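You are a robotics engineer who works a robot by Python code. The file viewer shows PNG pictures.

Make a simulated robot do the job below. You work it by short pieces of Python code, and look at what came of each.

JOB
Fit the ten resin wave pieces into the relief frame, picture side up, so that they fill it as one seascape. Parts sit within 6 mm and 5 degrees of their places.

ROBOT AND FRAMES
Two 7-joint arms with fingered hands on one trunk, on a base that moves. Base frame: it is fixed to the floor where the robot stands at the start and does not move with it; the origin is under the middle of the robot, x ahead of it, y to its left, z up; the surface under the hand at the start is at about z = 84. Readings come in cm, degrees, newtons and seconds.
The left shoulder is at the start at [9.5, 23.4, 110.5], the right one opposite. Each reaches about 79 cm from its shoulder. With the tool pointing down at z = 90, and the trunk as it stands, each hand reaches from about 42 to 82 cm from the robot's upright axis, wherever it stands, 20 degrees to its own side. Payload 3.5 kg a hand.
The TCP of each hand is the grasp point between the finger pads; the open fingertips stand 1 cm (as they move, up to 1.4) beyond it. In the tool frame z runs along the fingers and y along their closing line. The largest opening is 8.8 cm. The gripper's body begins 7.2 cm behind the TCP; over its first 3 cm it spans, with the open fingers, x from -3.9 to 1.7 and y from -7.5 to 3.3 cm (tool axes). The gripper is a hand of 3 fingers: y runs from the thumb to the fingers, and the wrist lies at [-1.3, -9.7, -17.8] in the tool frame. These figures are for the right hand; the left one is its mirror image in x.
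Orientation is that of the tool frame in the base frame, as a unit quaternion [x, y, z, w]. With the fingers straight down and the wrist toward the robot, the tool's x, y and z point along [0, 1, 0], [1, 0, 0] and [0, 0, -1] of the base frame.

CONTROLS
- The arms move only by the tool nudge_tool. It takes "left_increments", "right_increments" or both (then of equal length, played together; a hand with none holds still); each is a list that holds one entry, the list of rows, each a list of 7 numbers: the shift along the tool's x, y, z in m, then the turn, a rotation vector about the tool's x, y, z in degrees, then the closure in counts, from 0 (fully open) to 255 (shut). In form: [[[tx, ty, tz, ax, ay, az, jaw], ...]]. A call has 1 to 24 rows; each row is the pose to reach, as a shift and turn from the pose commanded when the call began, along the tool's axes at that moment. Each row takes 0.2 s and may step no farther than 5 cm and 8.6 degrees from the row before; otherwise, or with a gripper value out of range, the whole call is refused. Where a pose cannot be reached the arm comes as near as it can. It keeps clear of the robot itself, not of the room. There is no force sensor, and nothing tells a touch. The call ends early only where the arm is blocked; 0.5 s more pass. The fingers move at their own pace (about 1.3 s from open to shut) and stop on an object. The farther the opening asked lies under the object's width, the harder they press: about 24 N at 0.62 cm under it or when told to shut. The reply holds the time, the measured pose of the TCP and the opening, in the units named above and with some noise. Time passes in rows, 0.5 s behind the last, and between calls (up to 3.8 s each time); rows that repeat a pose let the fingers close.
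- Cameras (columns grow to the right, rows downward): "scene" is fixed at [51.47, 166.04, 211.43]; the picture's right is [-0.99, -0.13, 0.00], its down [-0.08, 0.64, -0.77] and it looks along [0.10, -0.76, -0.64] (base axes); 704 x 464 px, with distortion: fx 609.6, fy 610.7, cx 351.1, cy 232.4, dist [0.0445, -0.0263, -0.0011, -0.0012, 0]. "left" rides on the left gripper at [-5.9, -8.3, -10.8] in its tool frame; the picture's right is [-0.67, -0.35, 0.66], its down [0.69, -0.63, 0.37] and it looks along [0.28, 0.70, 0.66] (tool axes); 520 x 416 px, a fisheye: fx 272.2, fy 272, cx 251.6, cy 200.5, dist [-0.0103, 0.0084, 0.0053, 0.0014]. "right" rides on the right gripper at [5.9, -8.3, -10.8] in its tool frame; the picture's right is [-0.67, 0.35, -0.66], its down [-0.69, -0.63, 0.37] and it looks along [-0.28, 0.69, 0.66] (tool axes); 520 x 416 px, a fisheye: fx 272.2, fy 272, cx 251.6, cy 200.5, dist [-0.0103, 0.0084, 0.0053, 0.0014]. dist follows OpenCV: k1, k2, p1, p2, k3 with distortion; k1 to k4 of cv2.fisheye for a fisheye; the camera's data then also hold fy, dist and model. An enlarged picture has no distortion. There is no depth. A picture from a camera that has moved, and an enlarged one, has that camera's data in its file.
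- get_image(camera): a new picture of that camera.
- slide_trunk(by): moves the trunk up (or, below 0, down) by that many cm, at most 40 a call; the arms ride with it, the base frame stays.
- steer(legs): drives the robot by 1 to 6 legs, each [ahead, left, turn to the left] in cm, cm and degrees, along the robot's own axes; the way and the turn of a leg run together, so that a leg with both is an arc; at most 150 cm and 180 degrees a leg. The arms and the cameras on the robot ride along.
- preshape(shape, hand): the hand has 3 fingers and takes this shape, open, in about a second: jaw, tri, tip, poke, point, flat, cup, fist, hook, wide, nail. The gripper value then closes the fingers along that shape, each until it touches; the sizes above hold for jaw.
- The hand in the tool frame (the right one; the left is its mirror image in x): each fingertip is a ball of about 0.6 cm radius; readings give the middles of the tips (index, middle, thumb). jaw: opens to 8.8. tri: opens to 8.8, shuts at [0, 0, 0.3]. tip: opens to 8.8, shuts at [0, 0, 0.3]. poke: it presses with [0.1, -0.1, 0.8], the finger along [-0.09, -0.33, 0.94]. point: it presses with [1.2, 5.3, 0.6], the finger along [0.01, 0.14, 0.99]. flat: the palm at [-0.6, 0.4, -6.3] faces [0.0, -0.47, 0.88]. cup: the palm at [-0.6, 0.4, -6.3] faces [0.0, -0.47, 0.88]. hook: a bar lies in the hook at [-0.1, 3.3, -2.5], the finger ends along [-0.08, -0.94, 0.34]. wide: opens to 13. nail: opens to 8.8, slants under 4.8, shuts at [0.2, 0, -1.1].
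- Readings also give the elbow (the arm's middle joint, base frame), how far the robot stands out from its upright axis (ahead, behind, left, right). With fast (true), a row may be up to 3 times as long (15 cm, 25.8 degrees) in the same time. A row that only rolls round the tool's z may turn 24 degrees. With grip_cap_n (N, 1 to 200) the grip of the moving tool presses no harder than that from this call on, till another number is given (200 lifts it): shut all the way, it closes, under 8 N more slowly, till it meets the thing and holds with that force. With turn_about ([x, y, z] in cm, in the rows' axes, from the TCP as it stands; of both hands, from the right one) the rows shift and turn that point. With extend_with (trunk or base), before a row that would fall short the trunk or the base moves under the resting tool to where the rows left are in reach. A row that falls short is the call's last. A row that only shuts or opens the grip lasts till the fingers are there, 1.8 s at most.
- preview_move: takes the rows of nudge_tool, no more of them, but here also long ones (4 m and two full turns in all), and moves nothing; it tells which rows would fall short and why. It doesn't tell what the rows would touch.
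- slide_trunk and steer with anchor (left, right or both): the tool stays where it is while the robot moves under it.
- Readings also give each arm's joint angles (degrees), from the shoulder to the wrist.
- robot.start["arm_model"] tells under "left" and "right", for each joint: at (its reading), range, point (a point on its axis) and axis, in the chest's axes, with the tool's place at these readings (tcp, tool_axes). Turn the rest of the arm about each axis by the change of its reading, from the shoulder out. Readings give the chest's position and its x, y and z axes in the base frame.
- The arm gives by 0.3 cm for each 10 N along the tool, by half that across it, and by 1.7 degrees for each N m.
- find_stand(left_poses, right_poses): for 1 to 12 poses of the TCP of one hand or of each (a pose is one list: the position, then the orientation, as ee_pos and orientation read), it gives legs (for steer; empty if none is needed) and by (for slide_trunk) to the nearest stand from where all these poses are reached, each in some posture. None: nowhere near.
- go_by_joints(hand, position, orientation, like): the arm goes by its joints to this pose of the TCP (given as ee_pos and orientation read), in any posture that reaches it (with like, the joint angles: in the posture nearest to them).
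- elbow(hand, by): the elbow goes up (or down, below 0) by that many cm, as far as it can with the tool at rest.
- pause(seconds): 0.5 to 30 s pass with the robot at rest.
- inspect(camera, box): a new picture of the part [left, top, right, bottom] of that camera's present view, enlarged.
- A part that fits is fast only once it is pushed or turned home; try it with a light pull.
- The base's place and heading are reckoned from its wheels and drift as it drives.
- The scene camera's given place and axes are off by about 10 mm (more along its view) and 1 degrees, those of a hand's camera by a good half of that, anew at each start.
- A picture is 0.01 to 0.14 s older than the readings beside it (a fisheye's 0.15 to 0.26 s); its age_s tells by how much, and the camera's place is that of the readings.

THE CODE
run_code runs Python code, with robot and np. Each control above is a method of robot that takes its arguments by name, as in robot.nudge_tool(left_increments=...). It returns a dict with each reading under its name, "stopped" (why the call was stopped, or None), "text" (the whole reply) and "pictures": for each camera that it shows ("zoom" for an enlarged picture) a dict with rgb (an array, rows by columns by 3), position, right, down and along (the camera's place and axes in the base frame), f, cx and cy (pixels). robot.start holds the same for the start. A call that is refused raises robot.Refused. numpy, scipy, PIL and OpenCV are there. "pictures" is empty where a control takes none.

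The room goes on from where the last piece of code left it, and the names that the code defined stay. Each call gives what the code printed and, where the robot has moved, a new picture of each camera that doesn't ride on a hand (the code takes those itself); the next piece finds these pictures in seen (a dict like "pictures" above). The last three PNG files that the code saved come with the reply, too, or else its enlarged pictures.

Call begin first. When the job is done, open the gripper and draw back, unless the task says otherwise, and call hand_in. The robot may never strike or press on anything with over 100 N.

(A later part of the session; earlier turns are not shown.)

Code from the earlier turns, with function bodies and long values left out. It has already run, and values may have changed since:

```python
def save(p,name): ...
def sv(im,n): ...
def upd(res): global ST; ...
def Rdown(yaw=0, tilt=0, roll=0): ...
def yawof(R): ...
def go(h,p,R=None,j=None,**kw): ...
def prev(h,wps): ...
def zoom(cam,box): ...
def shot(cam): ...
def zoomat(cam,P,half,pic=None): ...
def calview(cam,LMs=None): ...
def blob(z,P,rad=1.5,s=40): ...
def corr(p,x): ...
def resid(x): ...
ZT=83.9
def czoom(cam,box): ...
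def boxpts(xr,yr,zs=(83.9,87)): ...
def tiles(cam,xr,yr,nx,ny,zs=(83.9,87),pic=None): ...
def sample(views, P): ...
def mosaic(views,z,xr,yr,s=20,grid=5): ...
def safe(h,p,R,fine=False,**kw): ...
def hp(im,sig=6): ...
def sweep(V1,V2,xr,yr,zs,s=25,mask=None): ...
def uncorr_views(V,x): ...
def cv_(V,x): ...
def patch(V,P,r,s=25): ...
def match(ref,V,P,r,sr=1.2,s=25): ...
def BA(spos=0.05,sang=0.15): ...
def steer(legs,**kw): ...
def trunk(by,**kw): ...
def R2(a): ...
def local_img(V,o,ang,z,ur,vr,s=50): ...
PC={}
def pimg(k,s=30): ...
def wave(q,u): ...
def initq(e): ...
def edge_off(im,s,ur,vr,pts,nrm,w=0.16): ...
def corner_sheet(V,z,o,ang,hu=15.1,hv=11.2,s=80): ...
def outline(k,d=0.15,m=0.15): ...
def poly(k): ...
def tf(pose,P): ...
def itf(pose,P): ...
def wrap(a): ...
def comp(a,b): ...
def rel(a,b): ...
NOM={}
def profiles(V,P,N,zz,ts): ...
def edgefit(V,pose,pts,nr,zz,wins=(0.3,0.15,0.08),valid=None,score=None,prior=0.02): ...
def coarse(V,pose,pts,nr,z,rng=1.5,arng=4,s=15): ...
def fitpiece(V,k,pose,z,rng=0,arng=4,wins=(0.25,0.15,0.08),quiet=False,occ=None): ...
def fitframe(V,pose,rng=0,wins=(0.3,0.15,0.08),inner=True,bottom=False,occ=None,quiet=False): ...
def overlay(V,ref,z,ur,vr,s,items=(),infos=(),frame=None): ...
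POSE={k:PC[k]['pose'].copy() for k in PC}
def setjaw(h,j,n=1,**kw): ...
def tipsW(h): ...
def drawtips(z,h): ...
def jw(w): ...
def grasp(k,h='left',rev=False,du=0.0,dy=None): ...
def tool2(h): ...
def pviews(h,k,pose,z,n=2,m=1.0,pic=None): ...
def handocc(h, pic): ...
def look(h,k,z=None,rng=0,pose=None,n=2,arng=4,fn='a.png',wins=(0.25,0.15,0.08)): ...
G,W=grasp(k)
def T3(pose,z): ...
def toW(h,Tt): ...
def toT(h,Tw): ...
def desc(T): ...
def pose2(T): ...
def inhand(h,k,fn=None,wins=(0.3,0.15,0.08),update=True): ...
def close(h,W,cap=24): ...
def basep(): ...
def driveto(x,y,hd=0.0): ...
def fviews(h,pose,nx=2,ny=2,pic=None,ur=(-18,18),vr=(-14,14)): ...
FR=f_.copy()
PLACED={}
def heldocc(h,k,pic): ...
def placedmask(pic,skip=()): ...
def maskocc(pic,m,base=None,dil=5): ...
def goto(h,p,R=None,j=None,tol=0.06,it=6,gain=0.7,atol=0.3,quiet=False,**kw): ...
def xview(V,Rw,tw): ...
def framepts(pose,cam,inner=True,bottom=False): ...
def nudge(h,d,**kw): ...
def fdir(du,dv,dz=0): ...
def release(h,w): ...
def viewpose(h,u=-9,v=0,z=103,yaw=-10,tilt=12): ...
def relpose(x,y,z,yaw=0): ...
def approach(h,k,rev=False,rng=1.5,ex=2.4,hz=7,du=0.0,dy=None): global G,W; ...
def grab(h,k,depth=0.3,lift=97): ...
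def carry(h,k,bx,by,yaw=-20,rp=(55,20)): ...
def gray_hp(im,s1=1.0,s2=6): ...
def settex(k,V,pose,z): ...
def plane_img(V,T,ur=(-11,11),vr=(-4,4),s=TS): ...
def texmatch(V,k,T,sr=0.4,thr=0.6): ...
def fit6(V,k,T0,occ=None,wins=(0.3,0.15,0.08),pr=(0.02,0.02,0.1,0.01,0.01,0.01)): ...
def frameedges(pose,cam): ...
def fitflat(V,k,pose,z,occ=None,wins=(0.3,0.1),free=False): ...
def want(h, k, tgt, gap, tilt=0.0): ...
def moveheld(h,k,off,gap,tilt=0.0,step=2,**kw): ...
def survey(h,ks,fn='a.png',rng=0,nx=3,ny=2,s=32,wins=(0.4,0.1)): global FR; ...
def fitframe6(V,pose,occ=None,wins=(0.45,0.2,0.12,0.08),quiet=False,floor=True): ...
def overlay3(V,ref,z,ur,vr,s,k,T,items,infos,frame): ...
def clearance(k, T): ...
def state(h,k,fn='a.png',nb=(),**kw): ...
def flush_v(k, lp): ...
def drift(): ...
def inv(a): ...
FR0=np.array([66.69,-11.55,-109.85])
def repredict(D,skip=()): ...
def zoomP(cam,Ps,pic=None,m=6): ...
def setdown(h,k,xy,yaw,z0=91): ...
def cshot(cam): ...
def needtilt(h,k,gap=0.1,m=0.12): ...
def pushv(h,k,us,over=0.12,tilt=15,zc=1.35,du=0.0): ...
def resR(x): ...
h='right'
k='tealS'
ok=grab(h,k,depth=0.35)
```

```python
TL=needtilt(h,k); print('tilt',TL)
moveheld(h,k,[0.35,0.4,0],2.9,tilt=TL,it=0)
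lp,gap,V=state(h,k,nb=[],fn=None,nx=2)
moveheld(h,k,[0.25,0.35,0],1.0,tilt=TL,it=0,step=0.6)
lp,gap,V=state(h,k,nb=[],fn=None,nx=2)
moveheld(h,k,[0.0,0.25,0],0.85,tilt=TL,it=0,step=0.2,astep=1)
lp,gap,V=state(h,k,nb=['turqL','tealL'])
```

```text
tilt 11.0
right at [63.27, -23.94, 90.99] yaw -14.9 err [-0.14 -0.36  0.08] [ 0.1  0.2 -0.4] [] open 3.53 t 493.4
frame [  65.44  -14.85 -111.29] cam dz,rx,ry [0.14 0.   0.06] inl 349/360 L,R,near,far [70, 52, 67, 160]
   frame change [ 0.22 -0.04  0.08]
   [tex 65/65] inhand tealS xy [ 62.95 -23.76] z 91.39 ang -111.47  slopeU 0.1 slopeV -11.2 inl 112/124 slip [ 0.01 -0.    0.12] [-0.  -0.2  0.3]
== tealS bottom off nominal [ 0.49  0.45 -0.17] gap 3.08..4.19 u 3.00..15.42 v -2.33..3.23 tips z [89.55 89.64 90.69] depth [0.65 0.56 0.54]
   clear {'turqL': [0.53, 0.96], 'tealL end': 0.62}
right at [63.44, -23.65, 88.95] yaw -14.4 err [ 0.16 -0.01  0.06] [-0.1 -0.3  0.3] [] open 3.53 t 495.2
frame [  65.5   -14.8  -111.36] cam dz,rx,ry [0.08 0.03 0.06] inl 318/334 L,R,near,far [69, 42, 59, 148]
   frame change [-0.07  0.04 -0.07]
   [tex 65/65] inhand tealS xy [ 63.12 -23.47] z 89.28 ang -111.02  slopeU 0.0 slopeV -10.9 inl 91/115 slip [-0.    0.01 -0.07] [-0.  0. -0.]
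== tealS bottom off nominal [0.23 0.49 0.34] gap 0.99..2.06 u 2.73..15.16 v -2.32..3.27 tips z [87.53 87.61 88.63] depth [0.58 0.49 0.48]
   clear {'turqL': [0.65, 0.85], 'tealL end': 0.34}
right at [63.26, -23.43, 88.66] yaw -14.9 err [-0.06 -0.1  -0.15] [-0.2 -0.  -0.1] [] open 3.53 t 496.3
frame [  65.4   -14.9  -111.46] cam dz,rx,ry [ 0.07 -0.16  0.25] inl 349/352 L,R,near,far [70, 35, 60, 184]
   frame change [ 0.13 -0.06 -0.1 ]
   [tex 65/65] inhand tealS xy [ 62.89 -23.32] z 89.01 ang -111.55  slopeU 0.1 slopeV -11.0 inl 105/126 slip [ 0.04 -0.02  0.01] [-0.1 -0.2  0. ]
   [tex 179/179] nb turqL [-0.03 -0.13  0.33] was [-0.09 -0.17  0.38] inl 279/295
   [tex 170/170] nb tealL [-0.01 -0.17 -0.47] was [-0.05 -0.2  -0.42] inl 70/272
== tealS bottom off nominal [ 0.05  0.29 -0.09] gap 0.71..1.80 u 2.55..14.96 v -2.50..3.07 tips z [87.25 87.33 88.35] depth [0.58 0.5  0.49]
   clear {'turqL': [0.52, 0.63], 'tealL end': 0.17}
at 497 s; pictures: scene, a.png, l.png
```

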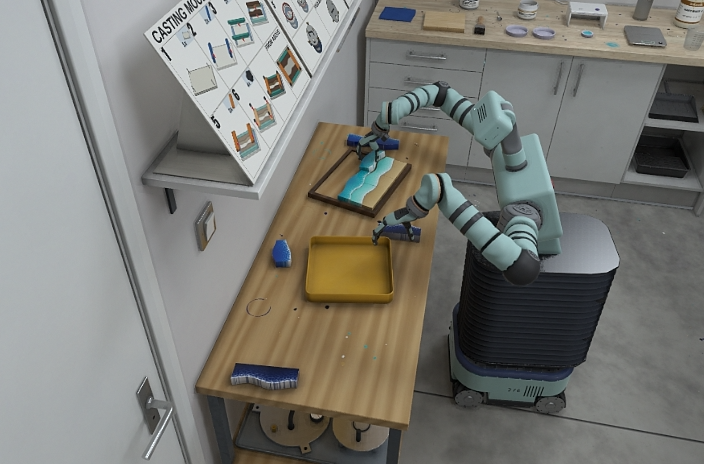

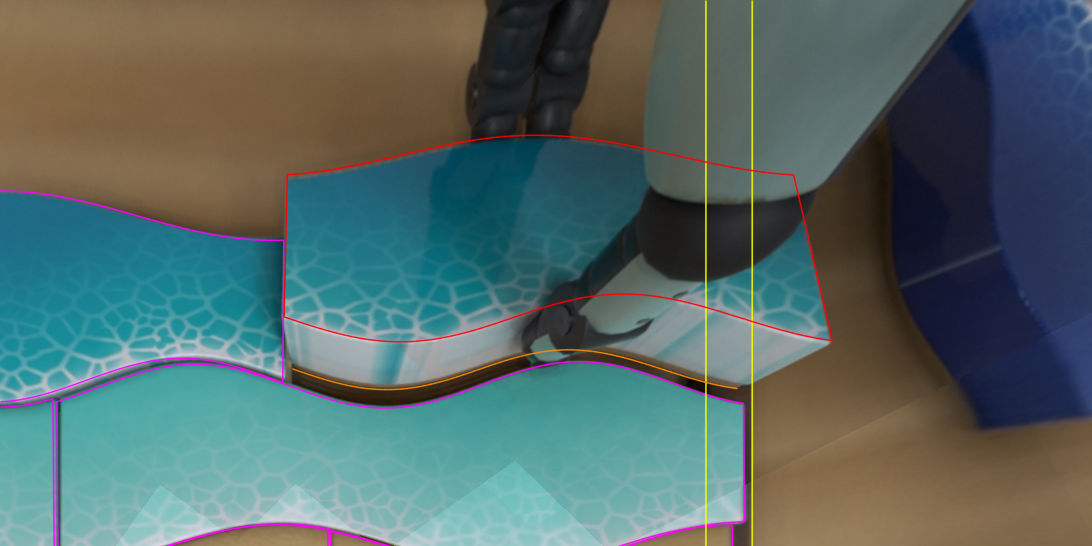

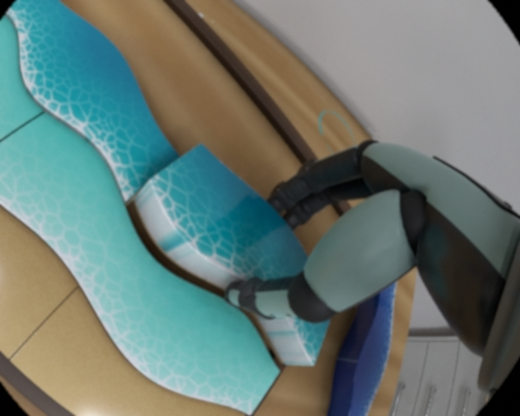

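```python
nudge(h,fdir(-0.05,-0.05,0)); nudge(h,fdir(0,-0.05,-0.55),step=0.2)
lp,gap,V=state(h,k,nb=['tealL'],nx=2)
```

```text
right at [63.16, -23.26, 88.75] yaw -15.0 err [-0.14  0.   -0.06] [ 0.  -0.1 -0.2] open 3.53 t 497.3
right at [63.29, -23.32, 88.18] yaw -14.9 err [ 0.04 -0.08 -0.08] [-0.  -0.2 -0.2] open 3.53 t 498.3
frame [  65.49  -14.84 -111.38] cam dz,rx,ry [ 0.04 -0.08  0.19] inl 316/322 L,R,near,far [68, 28, 58, 162]
   frame change [-0.08  0.07  0.08]
   [tex 66/66] inhand tealS xy [ 62.93 -23.21] z 88.49 ang -111.12  slopeU -0.0 slopeV -10.9 inl 93/120 slip [-0.    0.02 -0.04] [0.1 0.1 0.3]
   [tex 167/167] nb tealL [ 0.03 -0.21 -0.48] was [-0.05 -0.2  -0.42] inl 90/266
== tealS bottom off nominal [0.02 0.21 0.25] gap 0.20..1.27 u 2.52..14.94 v -2.60..2.99 tips z [86.82 86.86 87.89] depth [0.53 0.46 0.45]
   clear {'turqL': [0.44, 0.5], 'tealL end': 0.13}
at 499 s; pictures: scene, a.png, l.png
```

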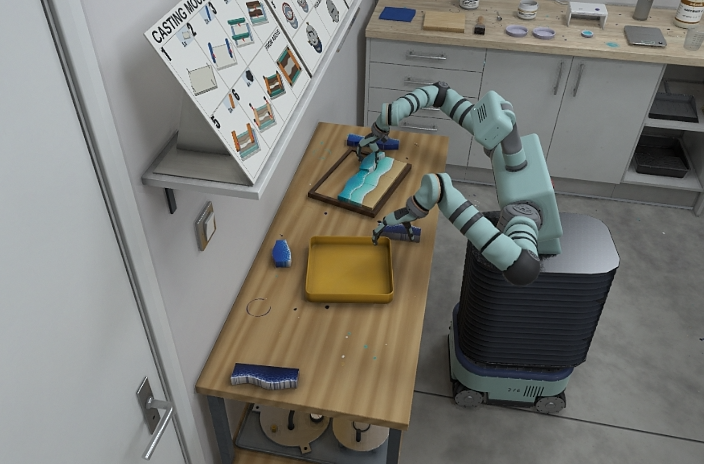

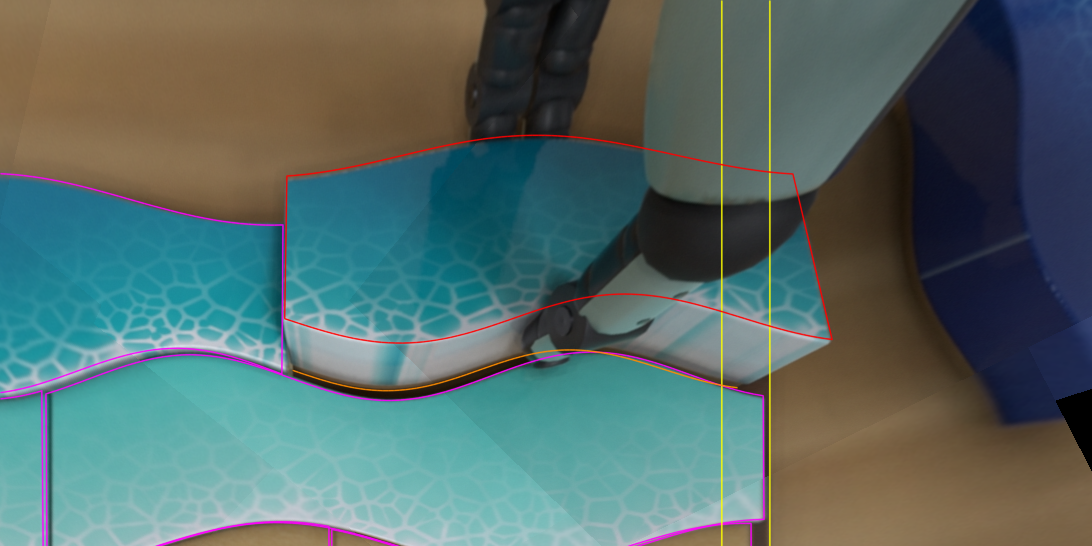

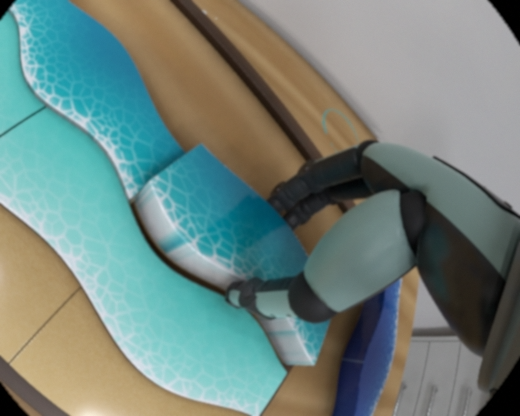

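```python
nudge(h,fdir(-0.03,-0.3,-0.12),step=0.15)
release(h,W+1.9); PLACED[k]=lp+[0,-0.2,0]; nudge(h,[0,0,3],step=1)
def viewR(): return viewpose('right',12,-2,102,yaw=15,tilt=12)
viewR()
V=survey(h,['turqL','tealL','tealS'],wins=(0.6,0.2,0.1))
```

```text
right at [62.9, -23.13, 88.12] yaw -14.9 err [-0.08 -0.02 -0.02] [-0.  -0.2 -0.2] open 3.53 t 499.6
released 6.8 [[0.47, 3.96, 0.32], [-0.92, 3.88, 0.38], [0.01, -4.03, 0.3]]
right at [63.07, -23.15, 90.95] yaw -14.9 err [ 0.09 -0.04 -0.19] [-0.  -0.2 -0.2] open 6.8 t 502.4
right at [59.02, -25.55, 102.26] yaw -6.3 err [-0.24 -0.26  0.26] [0.2 0.  0.1] open 6.8 t 503.4
frame [  65.43  -14.93 -111.31] cam dz,rx,ry [ 0.02 -0.18  0.04] inl 538/539 L,R,near,far [79, 108, 115, 236]
   frame change [ 0.11 -0.03  0.06]
   [tex 186/187]    [tex 185/187] turqL [-0.01 -0.15  0.37] was [-0.09 -0.17  0.38] inl 286/297 | free: dz -0.02 slopeU -0.0 slopeV -0.3
   [tex 171/171]    [tex 171/171] tealL [-0.01 -0.19 -0.44] was [-0.05 -0.2  -0.42] inl 151/305 | free: dz 0.02 slopeU -0.0 slopeV 0.0
   [tex 134/134]    [tex 135/135] tealS [-0.04  0.06  0.45] was [0.02 0.01 0.25] inl 74/195 | free: dz -0.11 slopeU -0.2 slopeV -0.3
at 504 s; pictures: scene, a.png, l.png
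```

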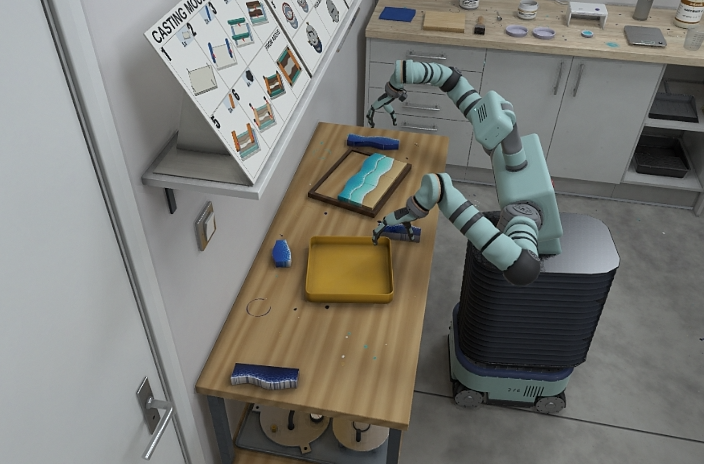

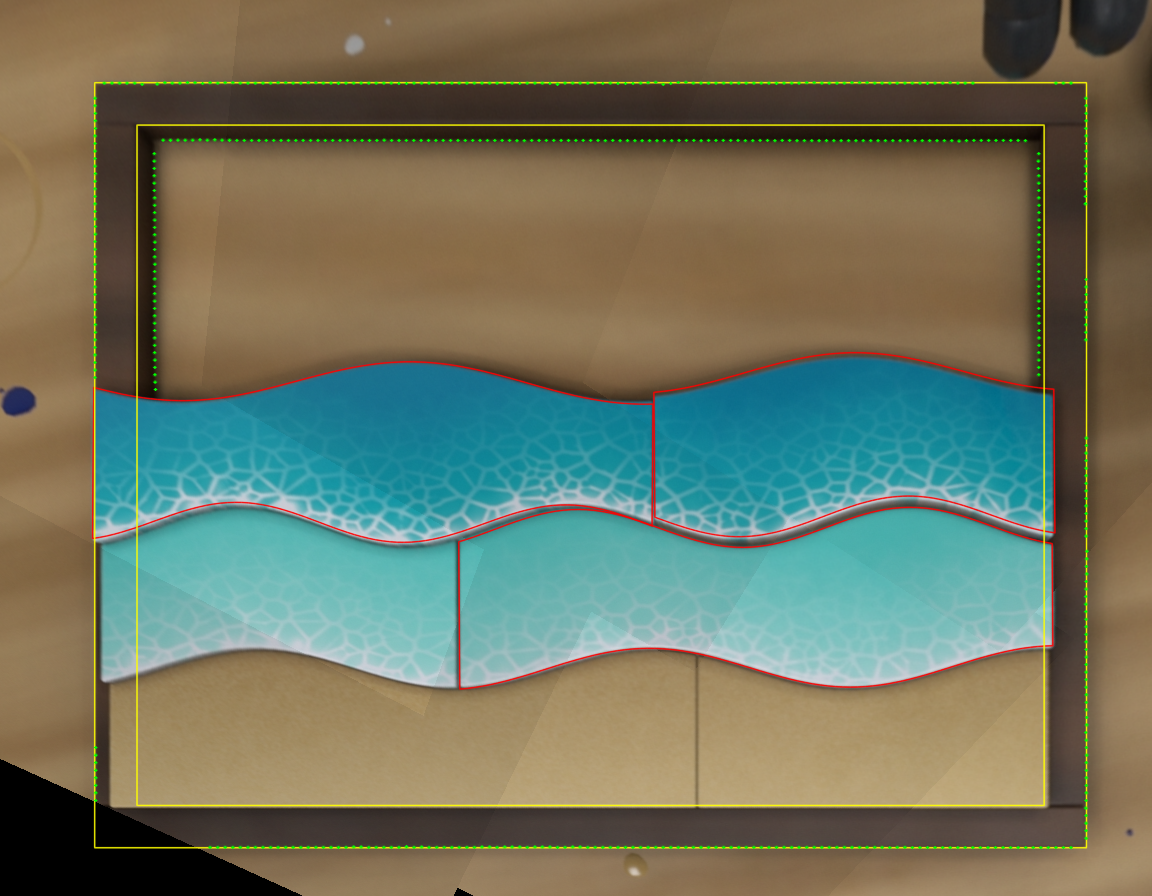

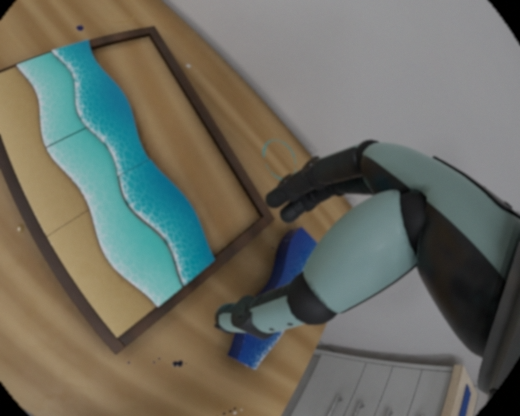

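```python
PC['tealS']['q'][1][0]-=0.08
pushv('right','tealS',[0.5],over=0.08)
viewR(); V=survey('right',['turqL','tealL','tealS'],wins=(0.5,0.2,0.1),fn='b.png')
safe('right',*relpose(45,-28,102,0))
repredict(comp(FR,inv(FR0))); print(POSE['blueS'])
h='left'; k='blueS'
safe(h,*relpose(55,22,100,0)); driveto(6,3)
safe(h,[76,27,97],Rdown(10)); POSE[k],V=look(h,k,rng=1.5); save(V[0],'l.png')
```

```text
push tealS 0.5 tip vs aim [0.1  0.13] tips bottom [86.1  85.98 88.83]
right at [59.2, -25.37, 101.99] yaw -6.0 err [-0.    0.01 -0.01] [-0.2 -0.1  0.3] open 8.59 t 512.4
frame [  65.48  -14.84 -111.47] cam dz,rx,ry [ 0.08 -0.17  0.11] inl 550/551 L,R,near,far [85, 106, 113, 246]
   frame change [-0.1   0.01 -0.15]
   [tex 159/160]    [tex 160/162] turqL [-0.01 -0.16  0.38] was [-0.01 -0.15  0.37] inl 205/257 | free: dz -0.01 slopeU 0.0 slopeV 0.4
   [tex 172/172]    [tex 172/172] tealL [-0.   -0.2  -0.42] was [-0.01 -0.19 -0.44] inl 176/303 | free: dz 0.02 slopeU -0.0 slopeV 0.1
   [tex 129/129]    [tex 129/129] tealS [ 0.01 -0.1   0.35] was [-0.04  0.06  0.45] inl 166/245 | free: dz -0.10 slopeU -0.4 slopeV -0.1
right at [47.79, -29.74, 101.88] yaw 0.0 err [ 0.1  -0.01 -0.12] [-0.1 -0.2 -0.2] open 8.59 t 514.1
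[ 86.657  26.422 -78.991]
left at [57.91, 20.06, 100.11] yaw 0.5 err [ 0.39 -0.24  0.11] [0.2 0.  0.3] open 8.27 t 515.3
steer None [6.16, 3.08, 0.4] t 516.8
left at [76.24, 27.15, 96.92] yaw 9.7 err [ 0.24  0.15 -0.08] [ 0.1  0.2 -0.3] open 8.27 t 518.8
blueS [ 86.89  26.29 -79.15] inl 192/192/204 sd [0.01 0.01 0.22]
   change [ 0.17  0.2  -0.16]
at 519 s; pictures: scene, b.png, a.png, l.png
```

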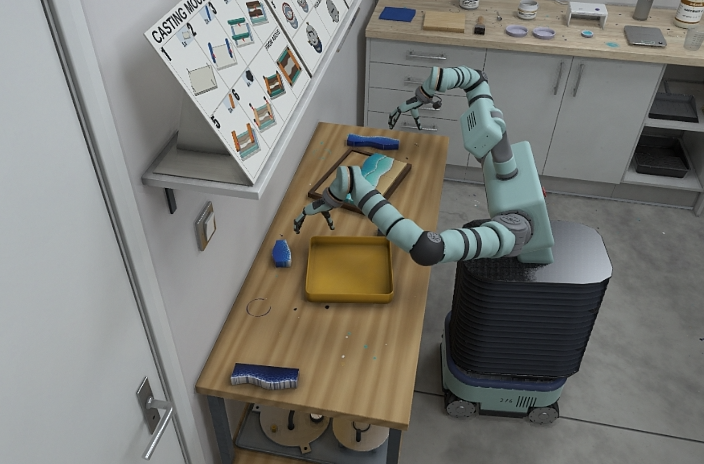

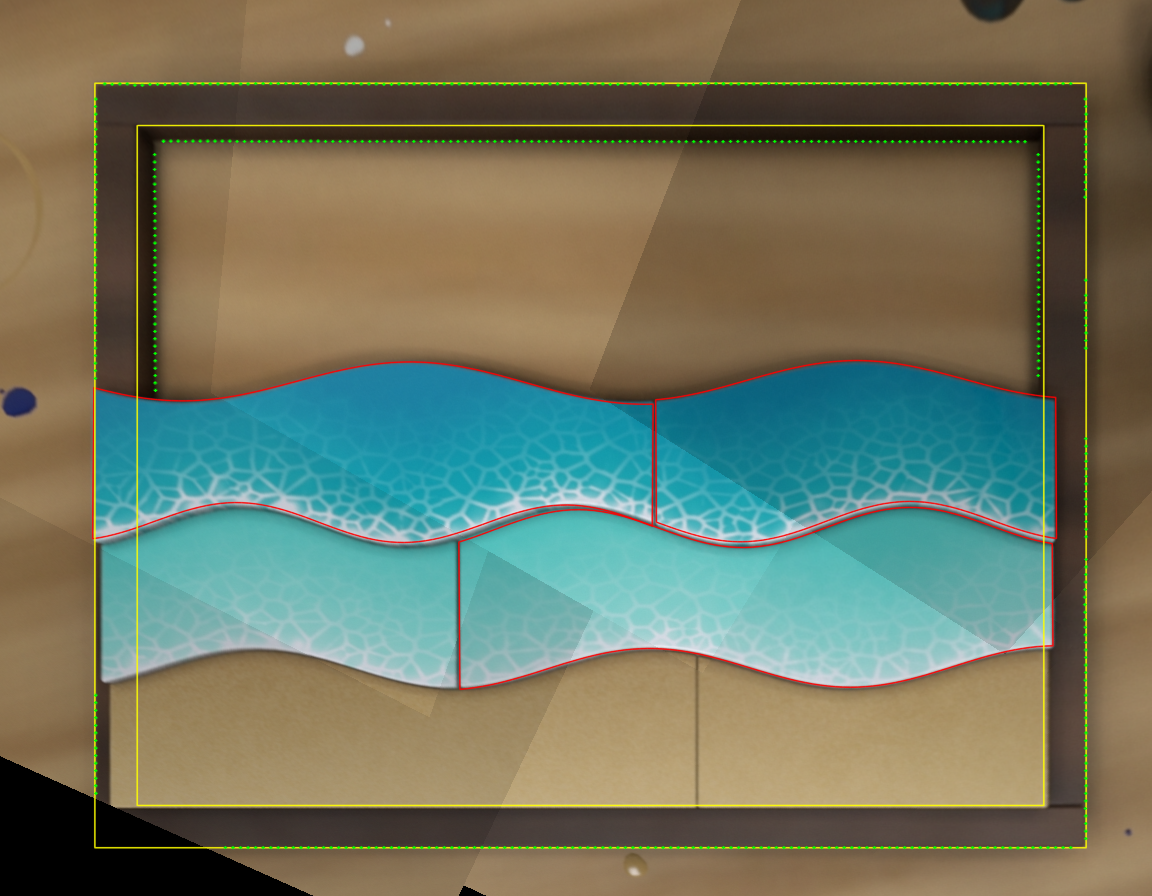

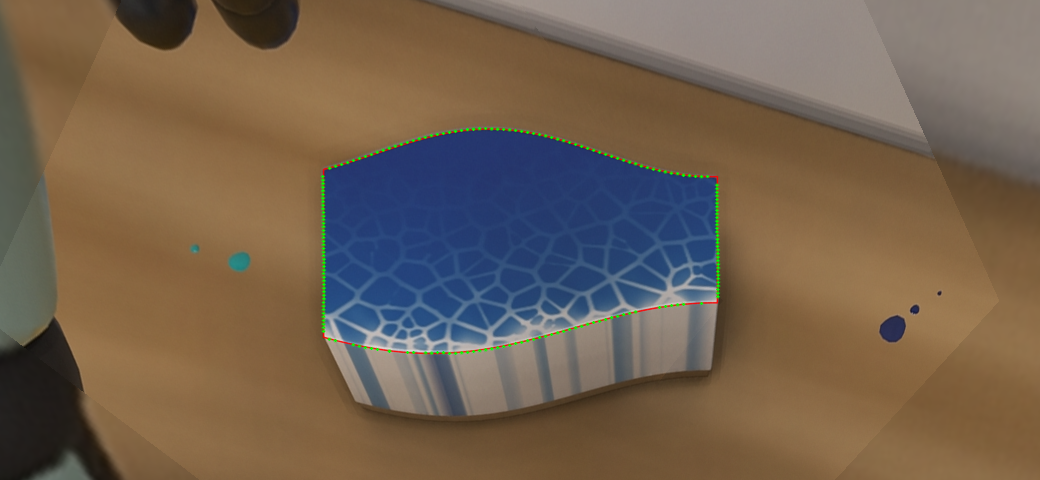

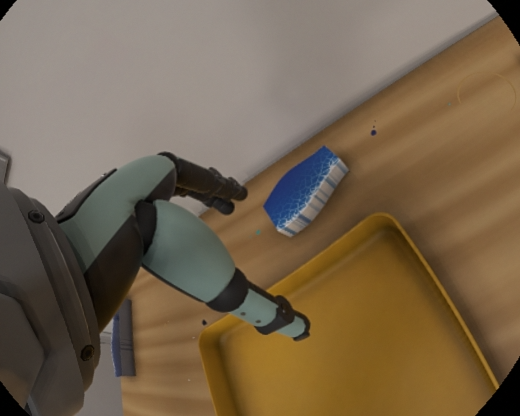

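```python
ok=approach(h,k,rng=0.6,ex=1.8,hz=6)
if ok: ok=grab(h,k,depth=0.35,lift=0); print(ok)
if ok:
    nudge(h,[-0.5,0,6],step=1.5); nudge(h,[-5,0,3],step=2)
    carry(h,k,5,-22)
    p,R=want(h,k,NOM[k]+[0.5,0.7,0],6.5); safe(h,p,R,step=2.5)
    lp,gap,V=state(h,k,rng=2.0,nb=['tealL','tealS'])
```

```text
grasp [-0.27  0.1  93.57] W 5.35 world [86.9 26.6 14.4]
left at [86.74, 26.49, 92.85] yaw 14.6 err [-0.2  -0.09  0.3 ] [ 0.2 -0.1  0.2] open 7.18 t 521.3
blueS [ 86.94  26.17 -78.94] inl 121/132/204 sd [0.02 0.01 0.29]
   change [0.13 0.02 0.21]
left at [87.21, 26.4, 88.15] yaw 14.5 err [ 0.22 -0.05  0.  ] [ 0.2  0.  -0.1] [0.37, 0.2] open 7.18 t 523.7
blueS [ 87.09  26.11 -79.04] inl 119/125/204 sd [0.02 0.01 0.29]
   change [ 0.09  0.14 -0.1 ]
left at [87.17, 26.35, 86.17] yaw 14.5 err [ 0.03 -0.04 -0.03] [-0.1  0.1  0. ] [0.38, 0.19, 0.27, 0.19] open 7.18 t 527.0
closed 4.25 W 5.35 [[-0.5, 2.58, 0.25], [1.0, 2.93, 0.23], [-0.01, -3.11, 0.27]] [87.17, 26.36, 86.17]
blueS [ 86.81  26.27 -78.24] inl 91/94/204 sd [0.01 0.02 0.29]
   change [-0.21 -0.25  0.81]
   [tex 44/44] inhand blueS xy [86.79 26.29] z 86.56 ang -78.66  slopeU 0.5 slopeV 0.0 inl 92/95 slip [-0.03 -0.01  0.01] [ 0.  -0.5 -0.4]
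left at [87.14, 26.35, 87.82] yaw 14.4 err [-0.03  0.    0.05] [-0.  -0.  -0.2] open 4.21 t 530.9
   [tex 45/45] inhand blueS xy [86.78 26.39] z 88.17 ang -79.40  slopeU 1.9 slopeV 0.1 inl 64/80 slip [-0.09 -0.01 -0.02] [ 0.1 -1.9 -1.3]
grip depth [0.63 0.71 0.61] open 4.21
True
left at [86.65, 26.21, 93.99] yaw 14.4 err [-0.02 -0.14  0.22] [ 0.2 -0.1 -0.2] open 4.21 t 532.9
left at [81.55, 26.05, 96.89] yaw 14.4 err [-0.12 -0.3   0.12] [ 0.3 -0.2 -0.2] open 4.17 t 534.4
left at [61.05, 23.65, 96.89] yaw -19.2 err [ 0.04  0.2  -0.11] [ 0.2 -0.   0.4] open 4.16 t 536.8
steer None [5.28, -21.86, 0.6] t 539.0
   [tex 50/50] inhand blueS xy [59.56 -0.84] z 97.30 ang -112.99  slopeU 1.5 slopeV 0.5 inl 64/76 slip [-0.05 -0.    0.01] [ 0.3  0.5 -0.1]
left at [73.74, -8.42, 94.02] yaw -17.6 err [-0.37 -0.27 -0.16] [-0.1  0.3 -0.1] open 3.98 t 541.3
frame [  65.16  -15.38 -111.51] cam dz,rx,ry [ 0.16 -0.11  0.22] inl 304/316 L,R,near,far [46, 52, 41, 165]
   frame change [ 0.62 -0.11 -0.05]
   [tex 45/45] inhand blueS xy [73.38 -8.12] z 94.50 ang -111.88  slopeU 0.4 slopeV -0.1 inl 53/69 slip [-0.02 -0.03  0.1 ] [-0.2 -0.5 -0.4]
   [tex 163/163] nb tealL [-0.05 -0.16 -0.38] was [-0.   -0.2  -0.42] inl 196/303
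   [tex 76/76] nb tealS [-0.02 -0.08  0.42] was [ 0.01 -0.1   0.35] inl 124/132
== blueS bottom off nominal [ 0.25  0.48 -0.36] gap 6.41..6.48 u -14.69..-4.82 v 2.17..7.77 tips z [93.13 93.13 93.18] depth [0.76 0.76 0.73]
   clear {'tealL': [0.73, 0.83]}
at 542 s; pictures: scene, b.png, a.png, l.png
```

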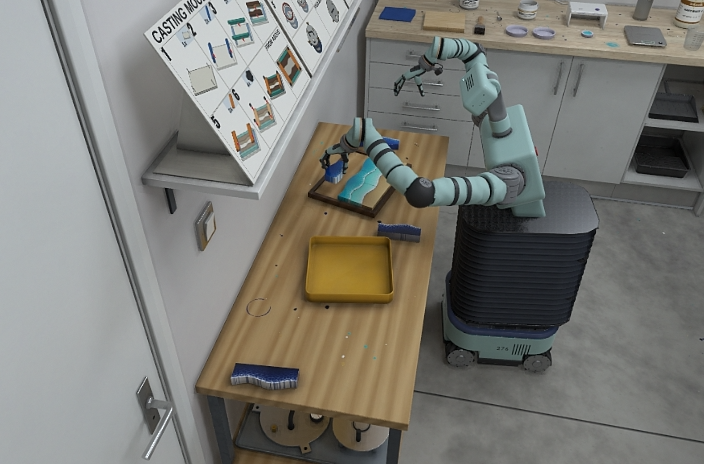

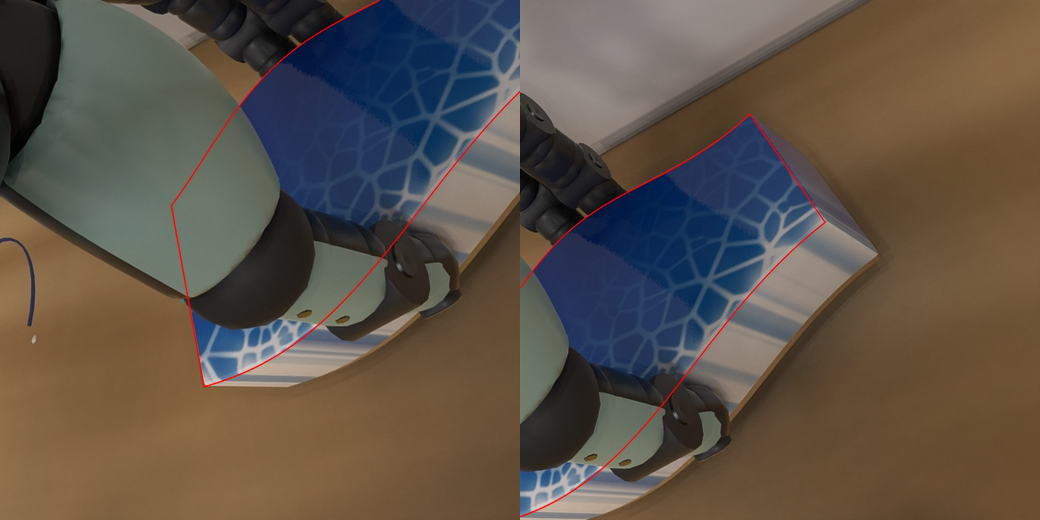

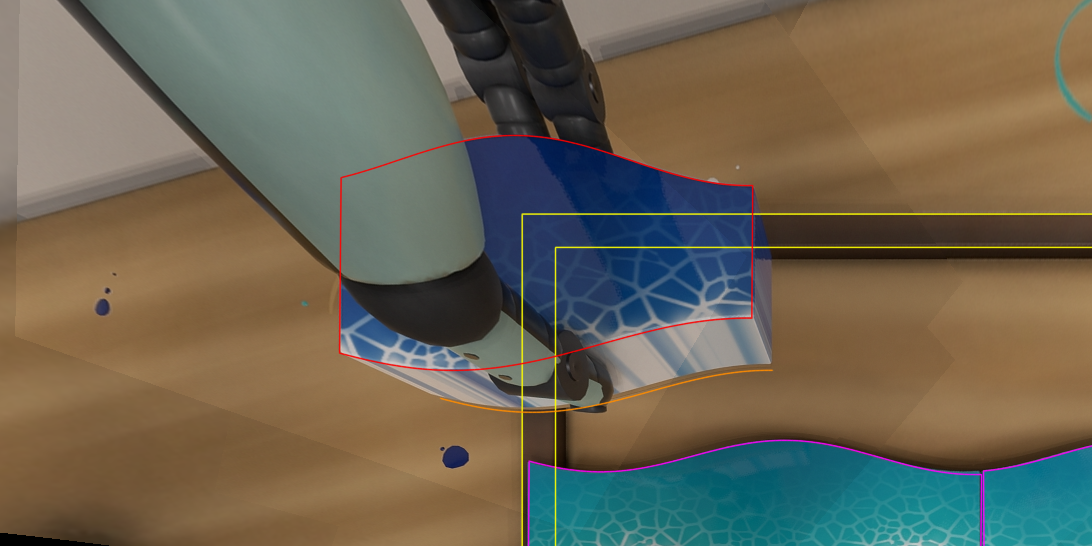

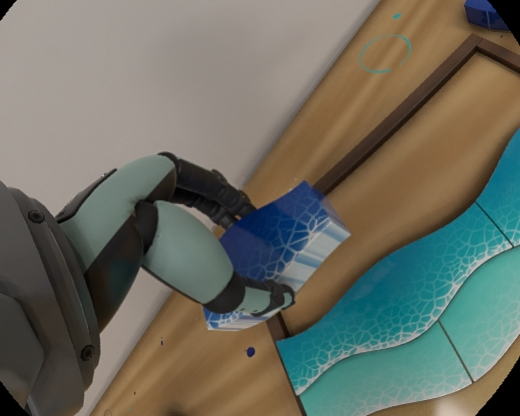

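```python
TL=needtilt(h,k); print('tilt',TL)
p,R=want(h,k,NOM[k]+[0.4,0.3,0],2.0,TL); print(prev(h,[(p,R)]).split('\n')[0])
moveheld(h,k,[0.45,0.3,0],2.0,tilt=TL,it=0)
lp,gap,V=state(h,k,nb=[],fn=None,nx=2)
moveheld(h,k,[0.3,0.15,0],0.3,tilt=TL,it=0,step=0.5)
lp,gap,V=state(h,k,nb=[],fn=None,nx=2)
if gap<0.6 and lp[0]-PC[k]['L']>-14.95:
    moveheld(h,k,[-0.07,-0.15,0.0],0.12,tilt=TL,it=0,step=0.15,astep=1)
    lp,gap,V=state(h,k,nb=['tealL'],nx=2)
```

```text
tilt 12.5
every row is in reach
left at [74.09, -8.66, 90.03] yaw -17.3 err [ 0.19  0.03 -0.01] [ 0.2  0.3 -0.4] [] open 3.98 t 542.9
frame [  65.32  -15.22 -111.55] cam dz,rx,ry [ 0.19 -0.1   0.06] inl 327/332 L,R,near,far [33, 53, 50, 191]
   frame change [-0.2   0.09 -0.04]
   [tex 46/46] inhand blueS xy [73.86 -8.4 ] z 90.66 ang -111.65  slopeU -0.2 slopeV -12.6 inl 46/79 slip [-0.   -0.02  0.07] [ 0.  -0.1  0.2]
== blueS bottom off nominal [ 0.51  0.36 -0.1 ] gap 2.07..3.30 u -14.42..-4.56 v 2.11..7.58 tips z [88.57 88.55 89.71] depth [0.84 0.83 0.95]
   clear {'tealL': [0.59, 0.82]}
left at [73.94, -8.25, 88.32] yaw -16.9 err [-0.04  0.1   0.05] [-0.2  0.1  0.4] [] open 3.98 t 544.5
frame [  65.11  -15.22 -111.58] cam dz,rx,ry [ 0.03  0.04 -0.02] inl 278/278 L,R,near,far [21, 41, 15, 201]
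   frame change [ 0.07 -0.19 -0.03]
   [tex 45/45] inhand blueS xy [73.72 -8.  ] z 88.83 ang -111.26  slopeU 0.1 slopeV -12.6 inl 55/81 slip [-0.04  0.03 -0.13] [0.1 0.2 0.1]
== blueS bottom off nominal [0.12 0.27 0.32] gap 0.23..1.45 u -14.81..-4.94 v 2.00..7.49 tips z [86.87 86.84 88.01] depth [0.71 0.7  0.81]
   clear {'tealL': [0.6, 0.67]}
left at [73.64, -7.92, 88.2] yaw -17.3 err [ 0.02  0.01 -0.02] [ 0.1  0.1 -0. ] [] open 3.98 t 546.1
frame [  65.25  -15.23 -111.41] cam dz,rx,ry [ 0.15 -0.06 -0.02] inl 315/316 L,R,near,far [20, 46, 45, 204]
   frame change [-0.05  0.13  0.18]
   [tex 42/42] inhand blueS xy [73.39 -7.75] z 88.79 ang -110.66  slopeU 0.2 slopeV -12.4 inl 61/78 slip [ 0.1  -0.02  0.1 ] [ 0.2 -0.4  0.9]
   [tex 165/165] nb tealL [-0.07 -0.17 -0.41] was [-0.   -0.2  -0.42] inl 189/240
== blueS bottom off nominal [ 0.09 -0.22  0.74] gap 0.20..1.40 u -14.86..-4.97 v 1.49..6.99 tips z [86.73 86.76 87.96] depth [0.82 0.75 0.83]
   clear {'tealL': [0.06, 0.21]}
at 547 s; pictures: scene, a.png, l.png
```

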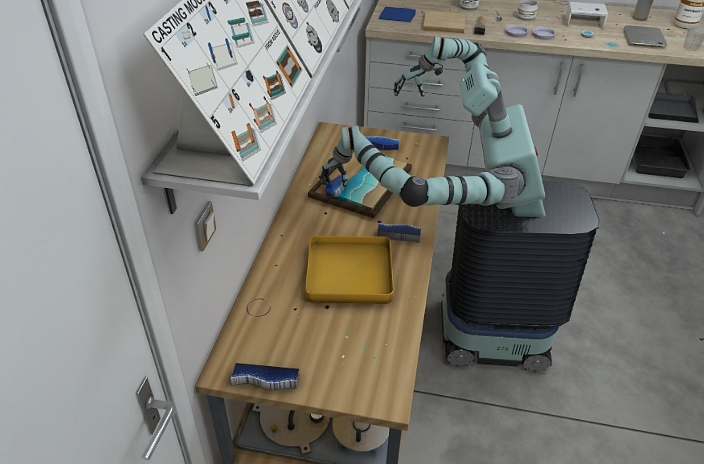

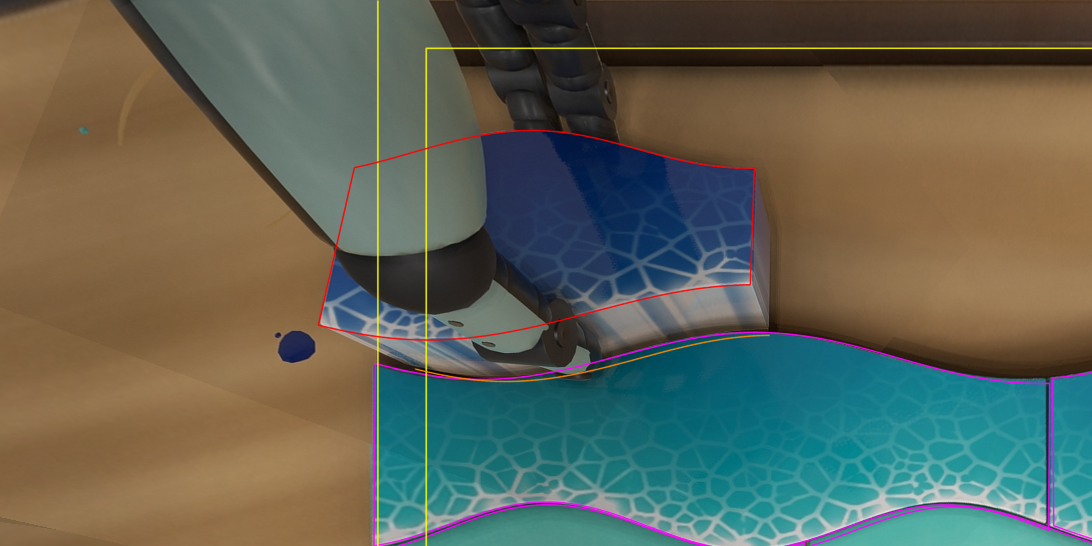

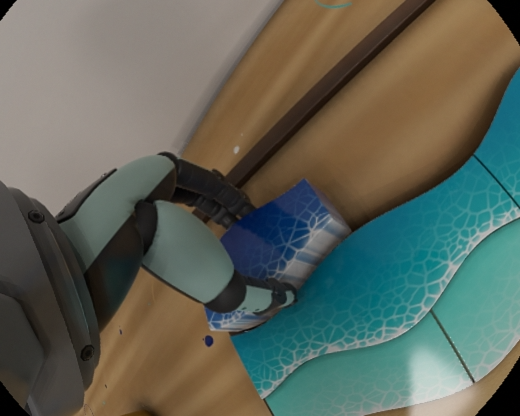

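```python
nudge(h,fdir(-0.08,0.04,-0.08),step=0.15)
release(h,W+2.0); PLACED[k]=lp+[-0.1,0.1,0]; nudge(h,[0,0,3.5],step=1)
viewpose(h,-14,-1,102)
V=survey(h,['tealL','tealS','blueS'],wins=(0.6,0.2,0.1))
```

```text
left at [73.78, -8.08, 88.29] yaw -17.3 err [ 0.09 -0.21  0.15] [ 0.1  0.1 -0. ] open 4.01 t 547.1
released 7.39 [[-0.53, 4.31, 0.41], [0.89, 4.3, 0.31], [-0.01, -4.26, 0.24]]
left at [73.86, -7.82, 91.72] yaw -17.3 err [0.17 0.05 0.08] [ 0.1  0.1 -0. ] open 7.39 t 550.5
left at [69.26, -2.01, 101.93] yaw -31.5 err [-0.17 -0.18 -0.07] [-0.  -0.3 -0.1] open 7.39 t 551.9
frame [  65.21  -15.34 -111.57] cam dz,rx,ry [ 0.11 -0.01  0.14] inl 537/573 L,R,near,far [105, 95, 129, 208]
   frame change [ 0.12  0.   -0.16]
   [tex 173/173]    [tex 173/173] tealL [-0.06 -0.19 -0.45] was [-0.   -0.2  -0.42] inl 167/309 | free: dz 0.03 slopeU 0.0 slopeV -0.2
   [tex 132/132]    [tex 131/131] tealS [-0.03 -0.11  0.42] was [ 0.01 -0.1   0.35] inl 150/247 | free: dz 0.01 slopeU -0.2 slopeV -0.2
   [tex 108/108]    [tex 108/108] blueS [-0.08  0.13 -0.32] was [-0.01 -0.12  0.74] inl 186/203 | free: dz 0.09 slopeU 0.2 slopeV 0.1
at 552 s; pictures: scene, a.png, l.png
```

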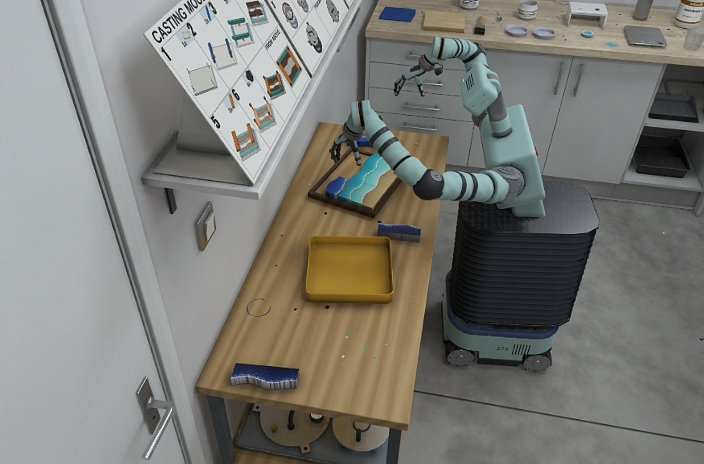

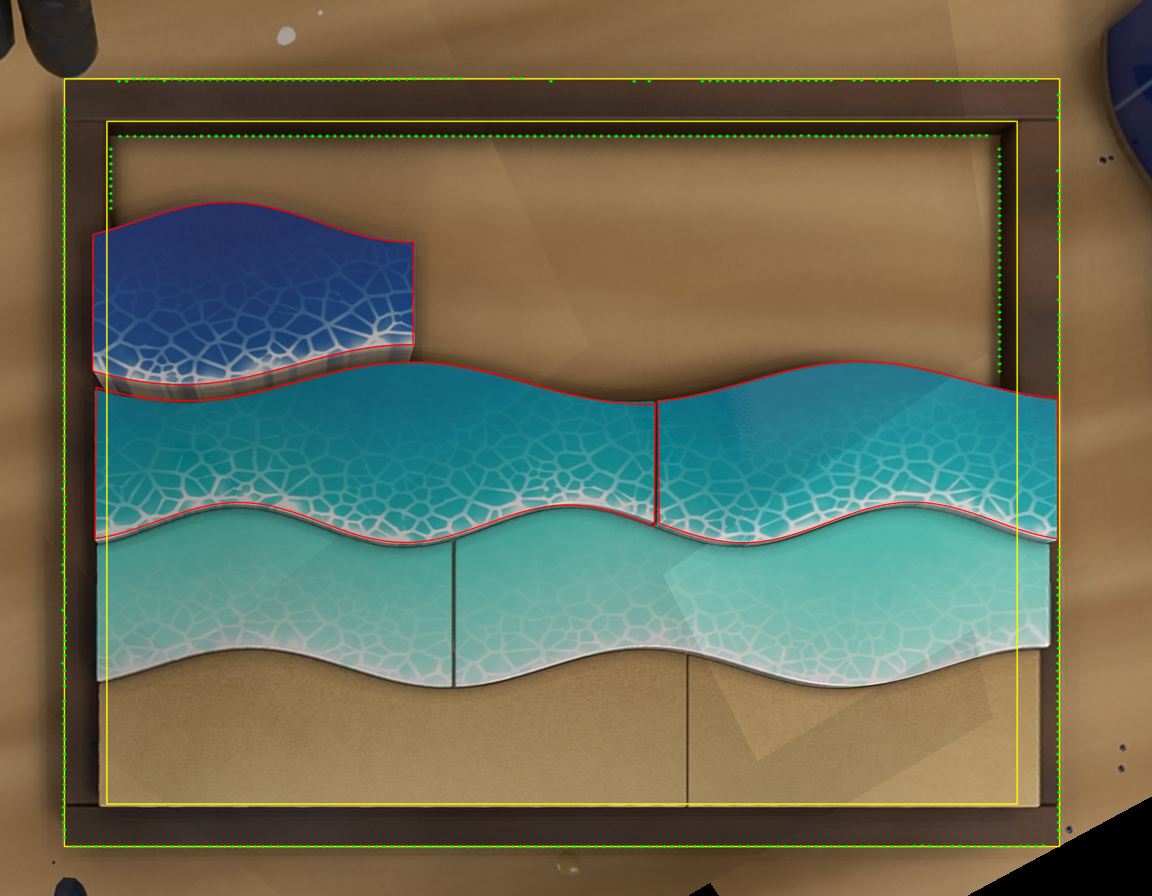

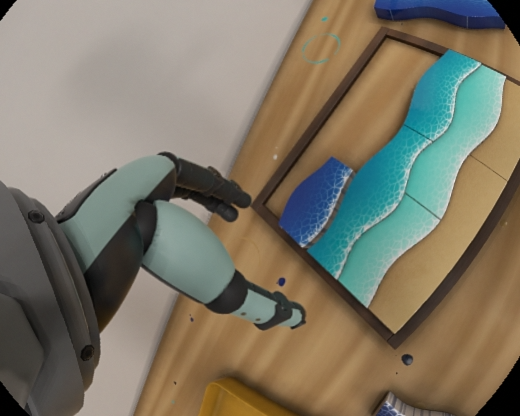

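```python
pushv(h,'blueS',[-0.3],over=0.08,zc=1.5)
viewpose(h,-14,-1,102)
V=survey(h,['tealL','tealS','blueS'],wins=(0.6,0.2,0.1),fn='b.png')
repredict(comp(FR,inv(FR0)))
safe('left',*relpose(48,32,102,10)); driveto(3,-14)
h='right'; k='blueL'
safe(h,[60,-42,98],Rdown(30)); ok=approach(h,k,rng=1.5)
```

```text
push blueS -0.3 tip vs aim [0.14 0.05] tips bottom [86.45 86.26 89.  ]
left at [69.31, -1.99, 101.77] yaw -31.4 err [-0.12 -0.04 -0.23] [-0.1  0.2  0.2] open 8.8 t 561.8
frame [  65.36  -15.33 -111.48] cam dz,rx,ry [ 0.05 -0.16  0.13] inl 537/565 L,R,near,far [108, 83, 129, 217]
   frame change [-0.06  0.13  0.09]
   [tex 171/171]    [tex 171/171] tealL [-0.06 -0.19 -0.46] was [-0.06 -0.19 -0.45] inl 133/269 | free: dz 0.02 slopeU -0.1 slopeV 0.6
   [tex 131/131]    [tex 131/131] tealS [-0.03 -0.12  0.41] was [-0.03 -0.11  0.42] inl 140/247 | free: dz 0.03 slopeU -0.2 slopeV -0.2
   [tex 107/107]    [tex 107/107] blueS [-0.08 -0.29 -0.26] was [-0.08  0.13 -0.32] inl 188/204 | free: dz 0.08 slopeU 0.2 slopeV 0.1
left at [52.99, 10.84, 101.86] yaw 10.7 err [ 0.05  0.18 -0.14] [ 0.  -0.3  0.1] open 8.8 t 563.9
steer None [2.51, -14.25, 0.6] t 565.5
right at [59.76, -42.11, 98.1] yaw 30.1 err [-0.24 -0.11  0.1 ] [-0.1 -0.1  0.1] open 8.59 t 567.1
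grasp [ 0.1  -0.24 91.23] W 4.01 world [ 62.8 -41.1  87.2]
right at [63.02, -40.9, 93.63] yaw 87.3 err [0.25 0.15 0.08] [ 0.3 -0.   0. ] open 6.24 t 569.5
blueL [ 62.34 -40.64  -4.25] inl 189/214/350 sd [0.01 0.01 0.12]
   change [-0.36  0.15 -0.23]
at 570 s; pictures: scene, b.png, a.png, l.png
```

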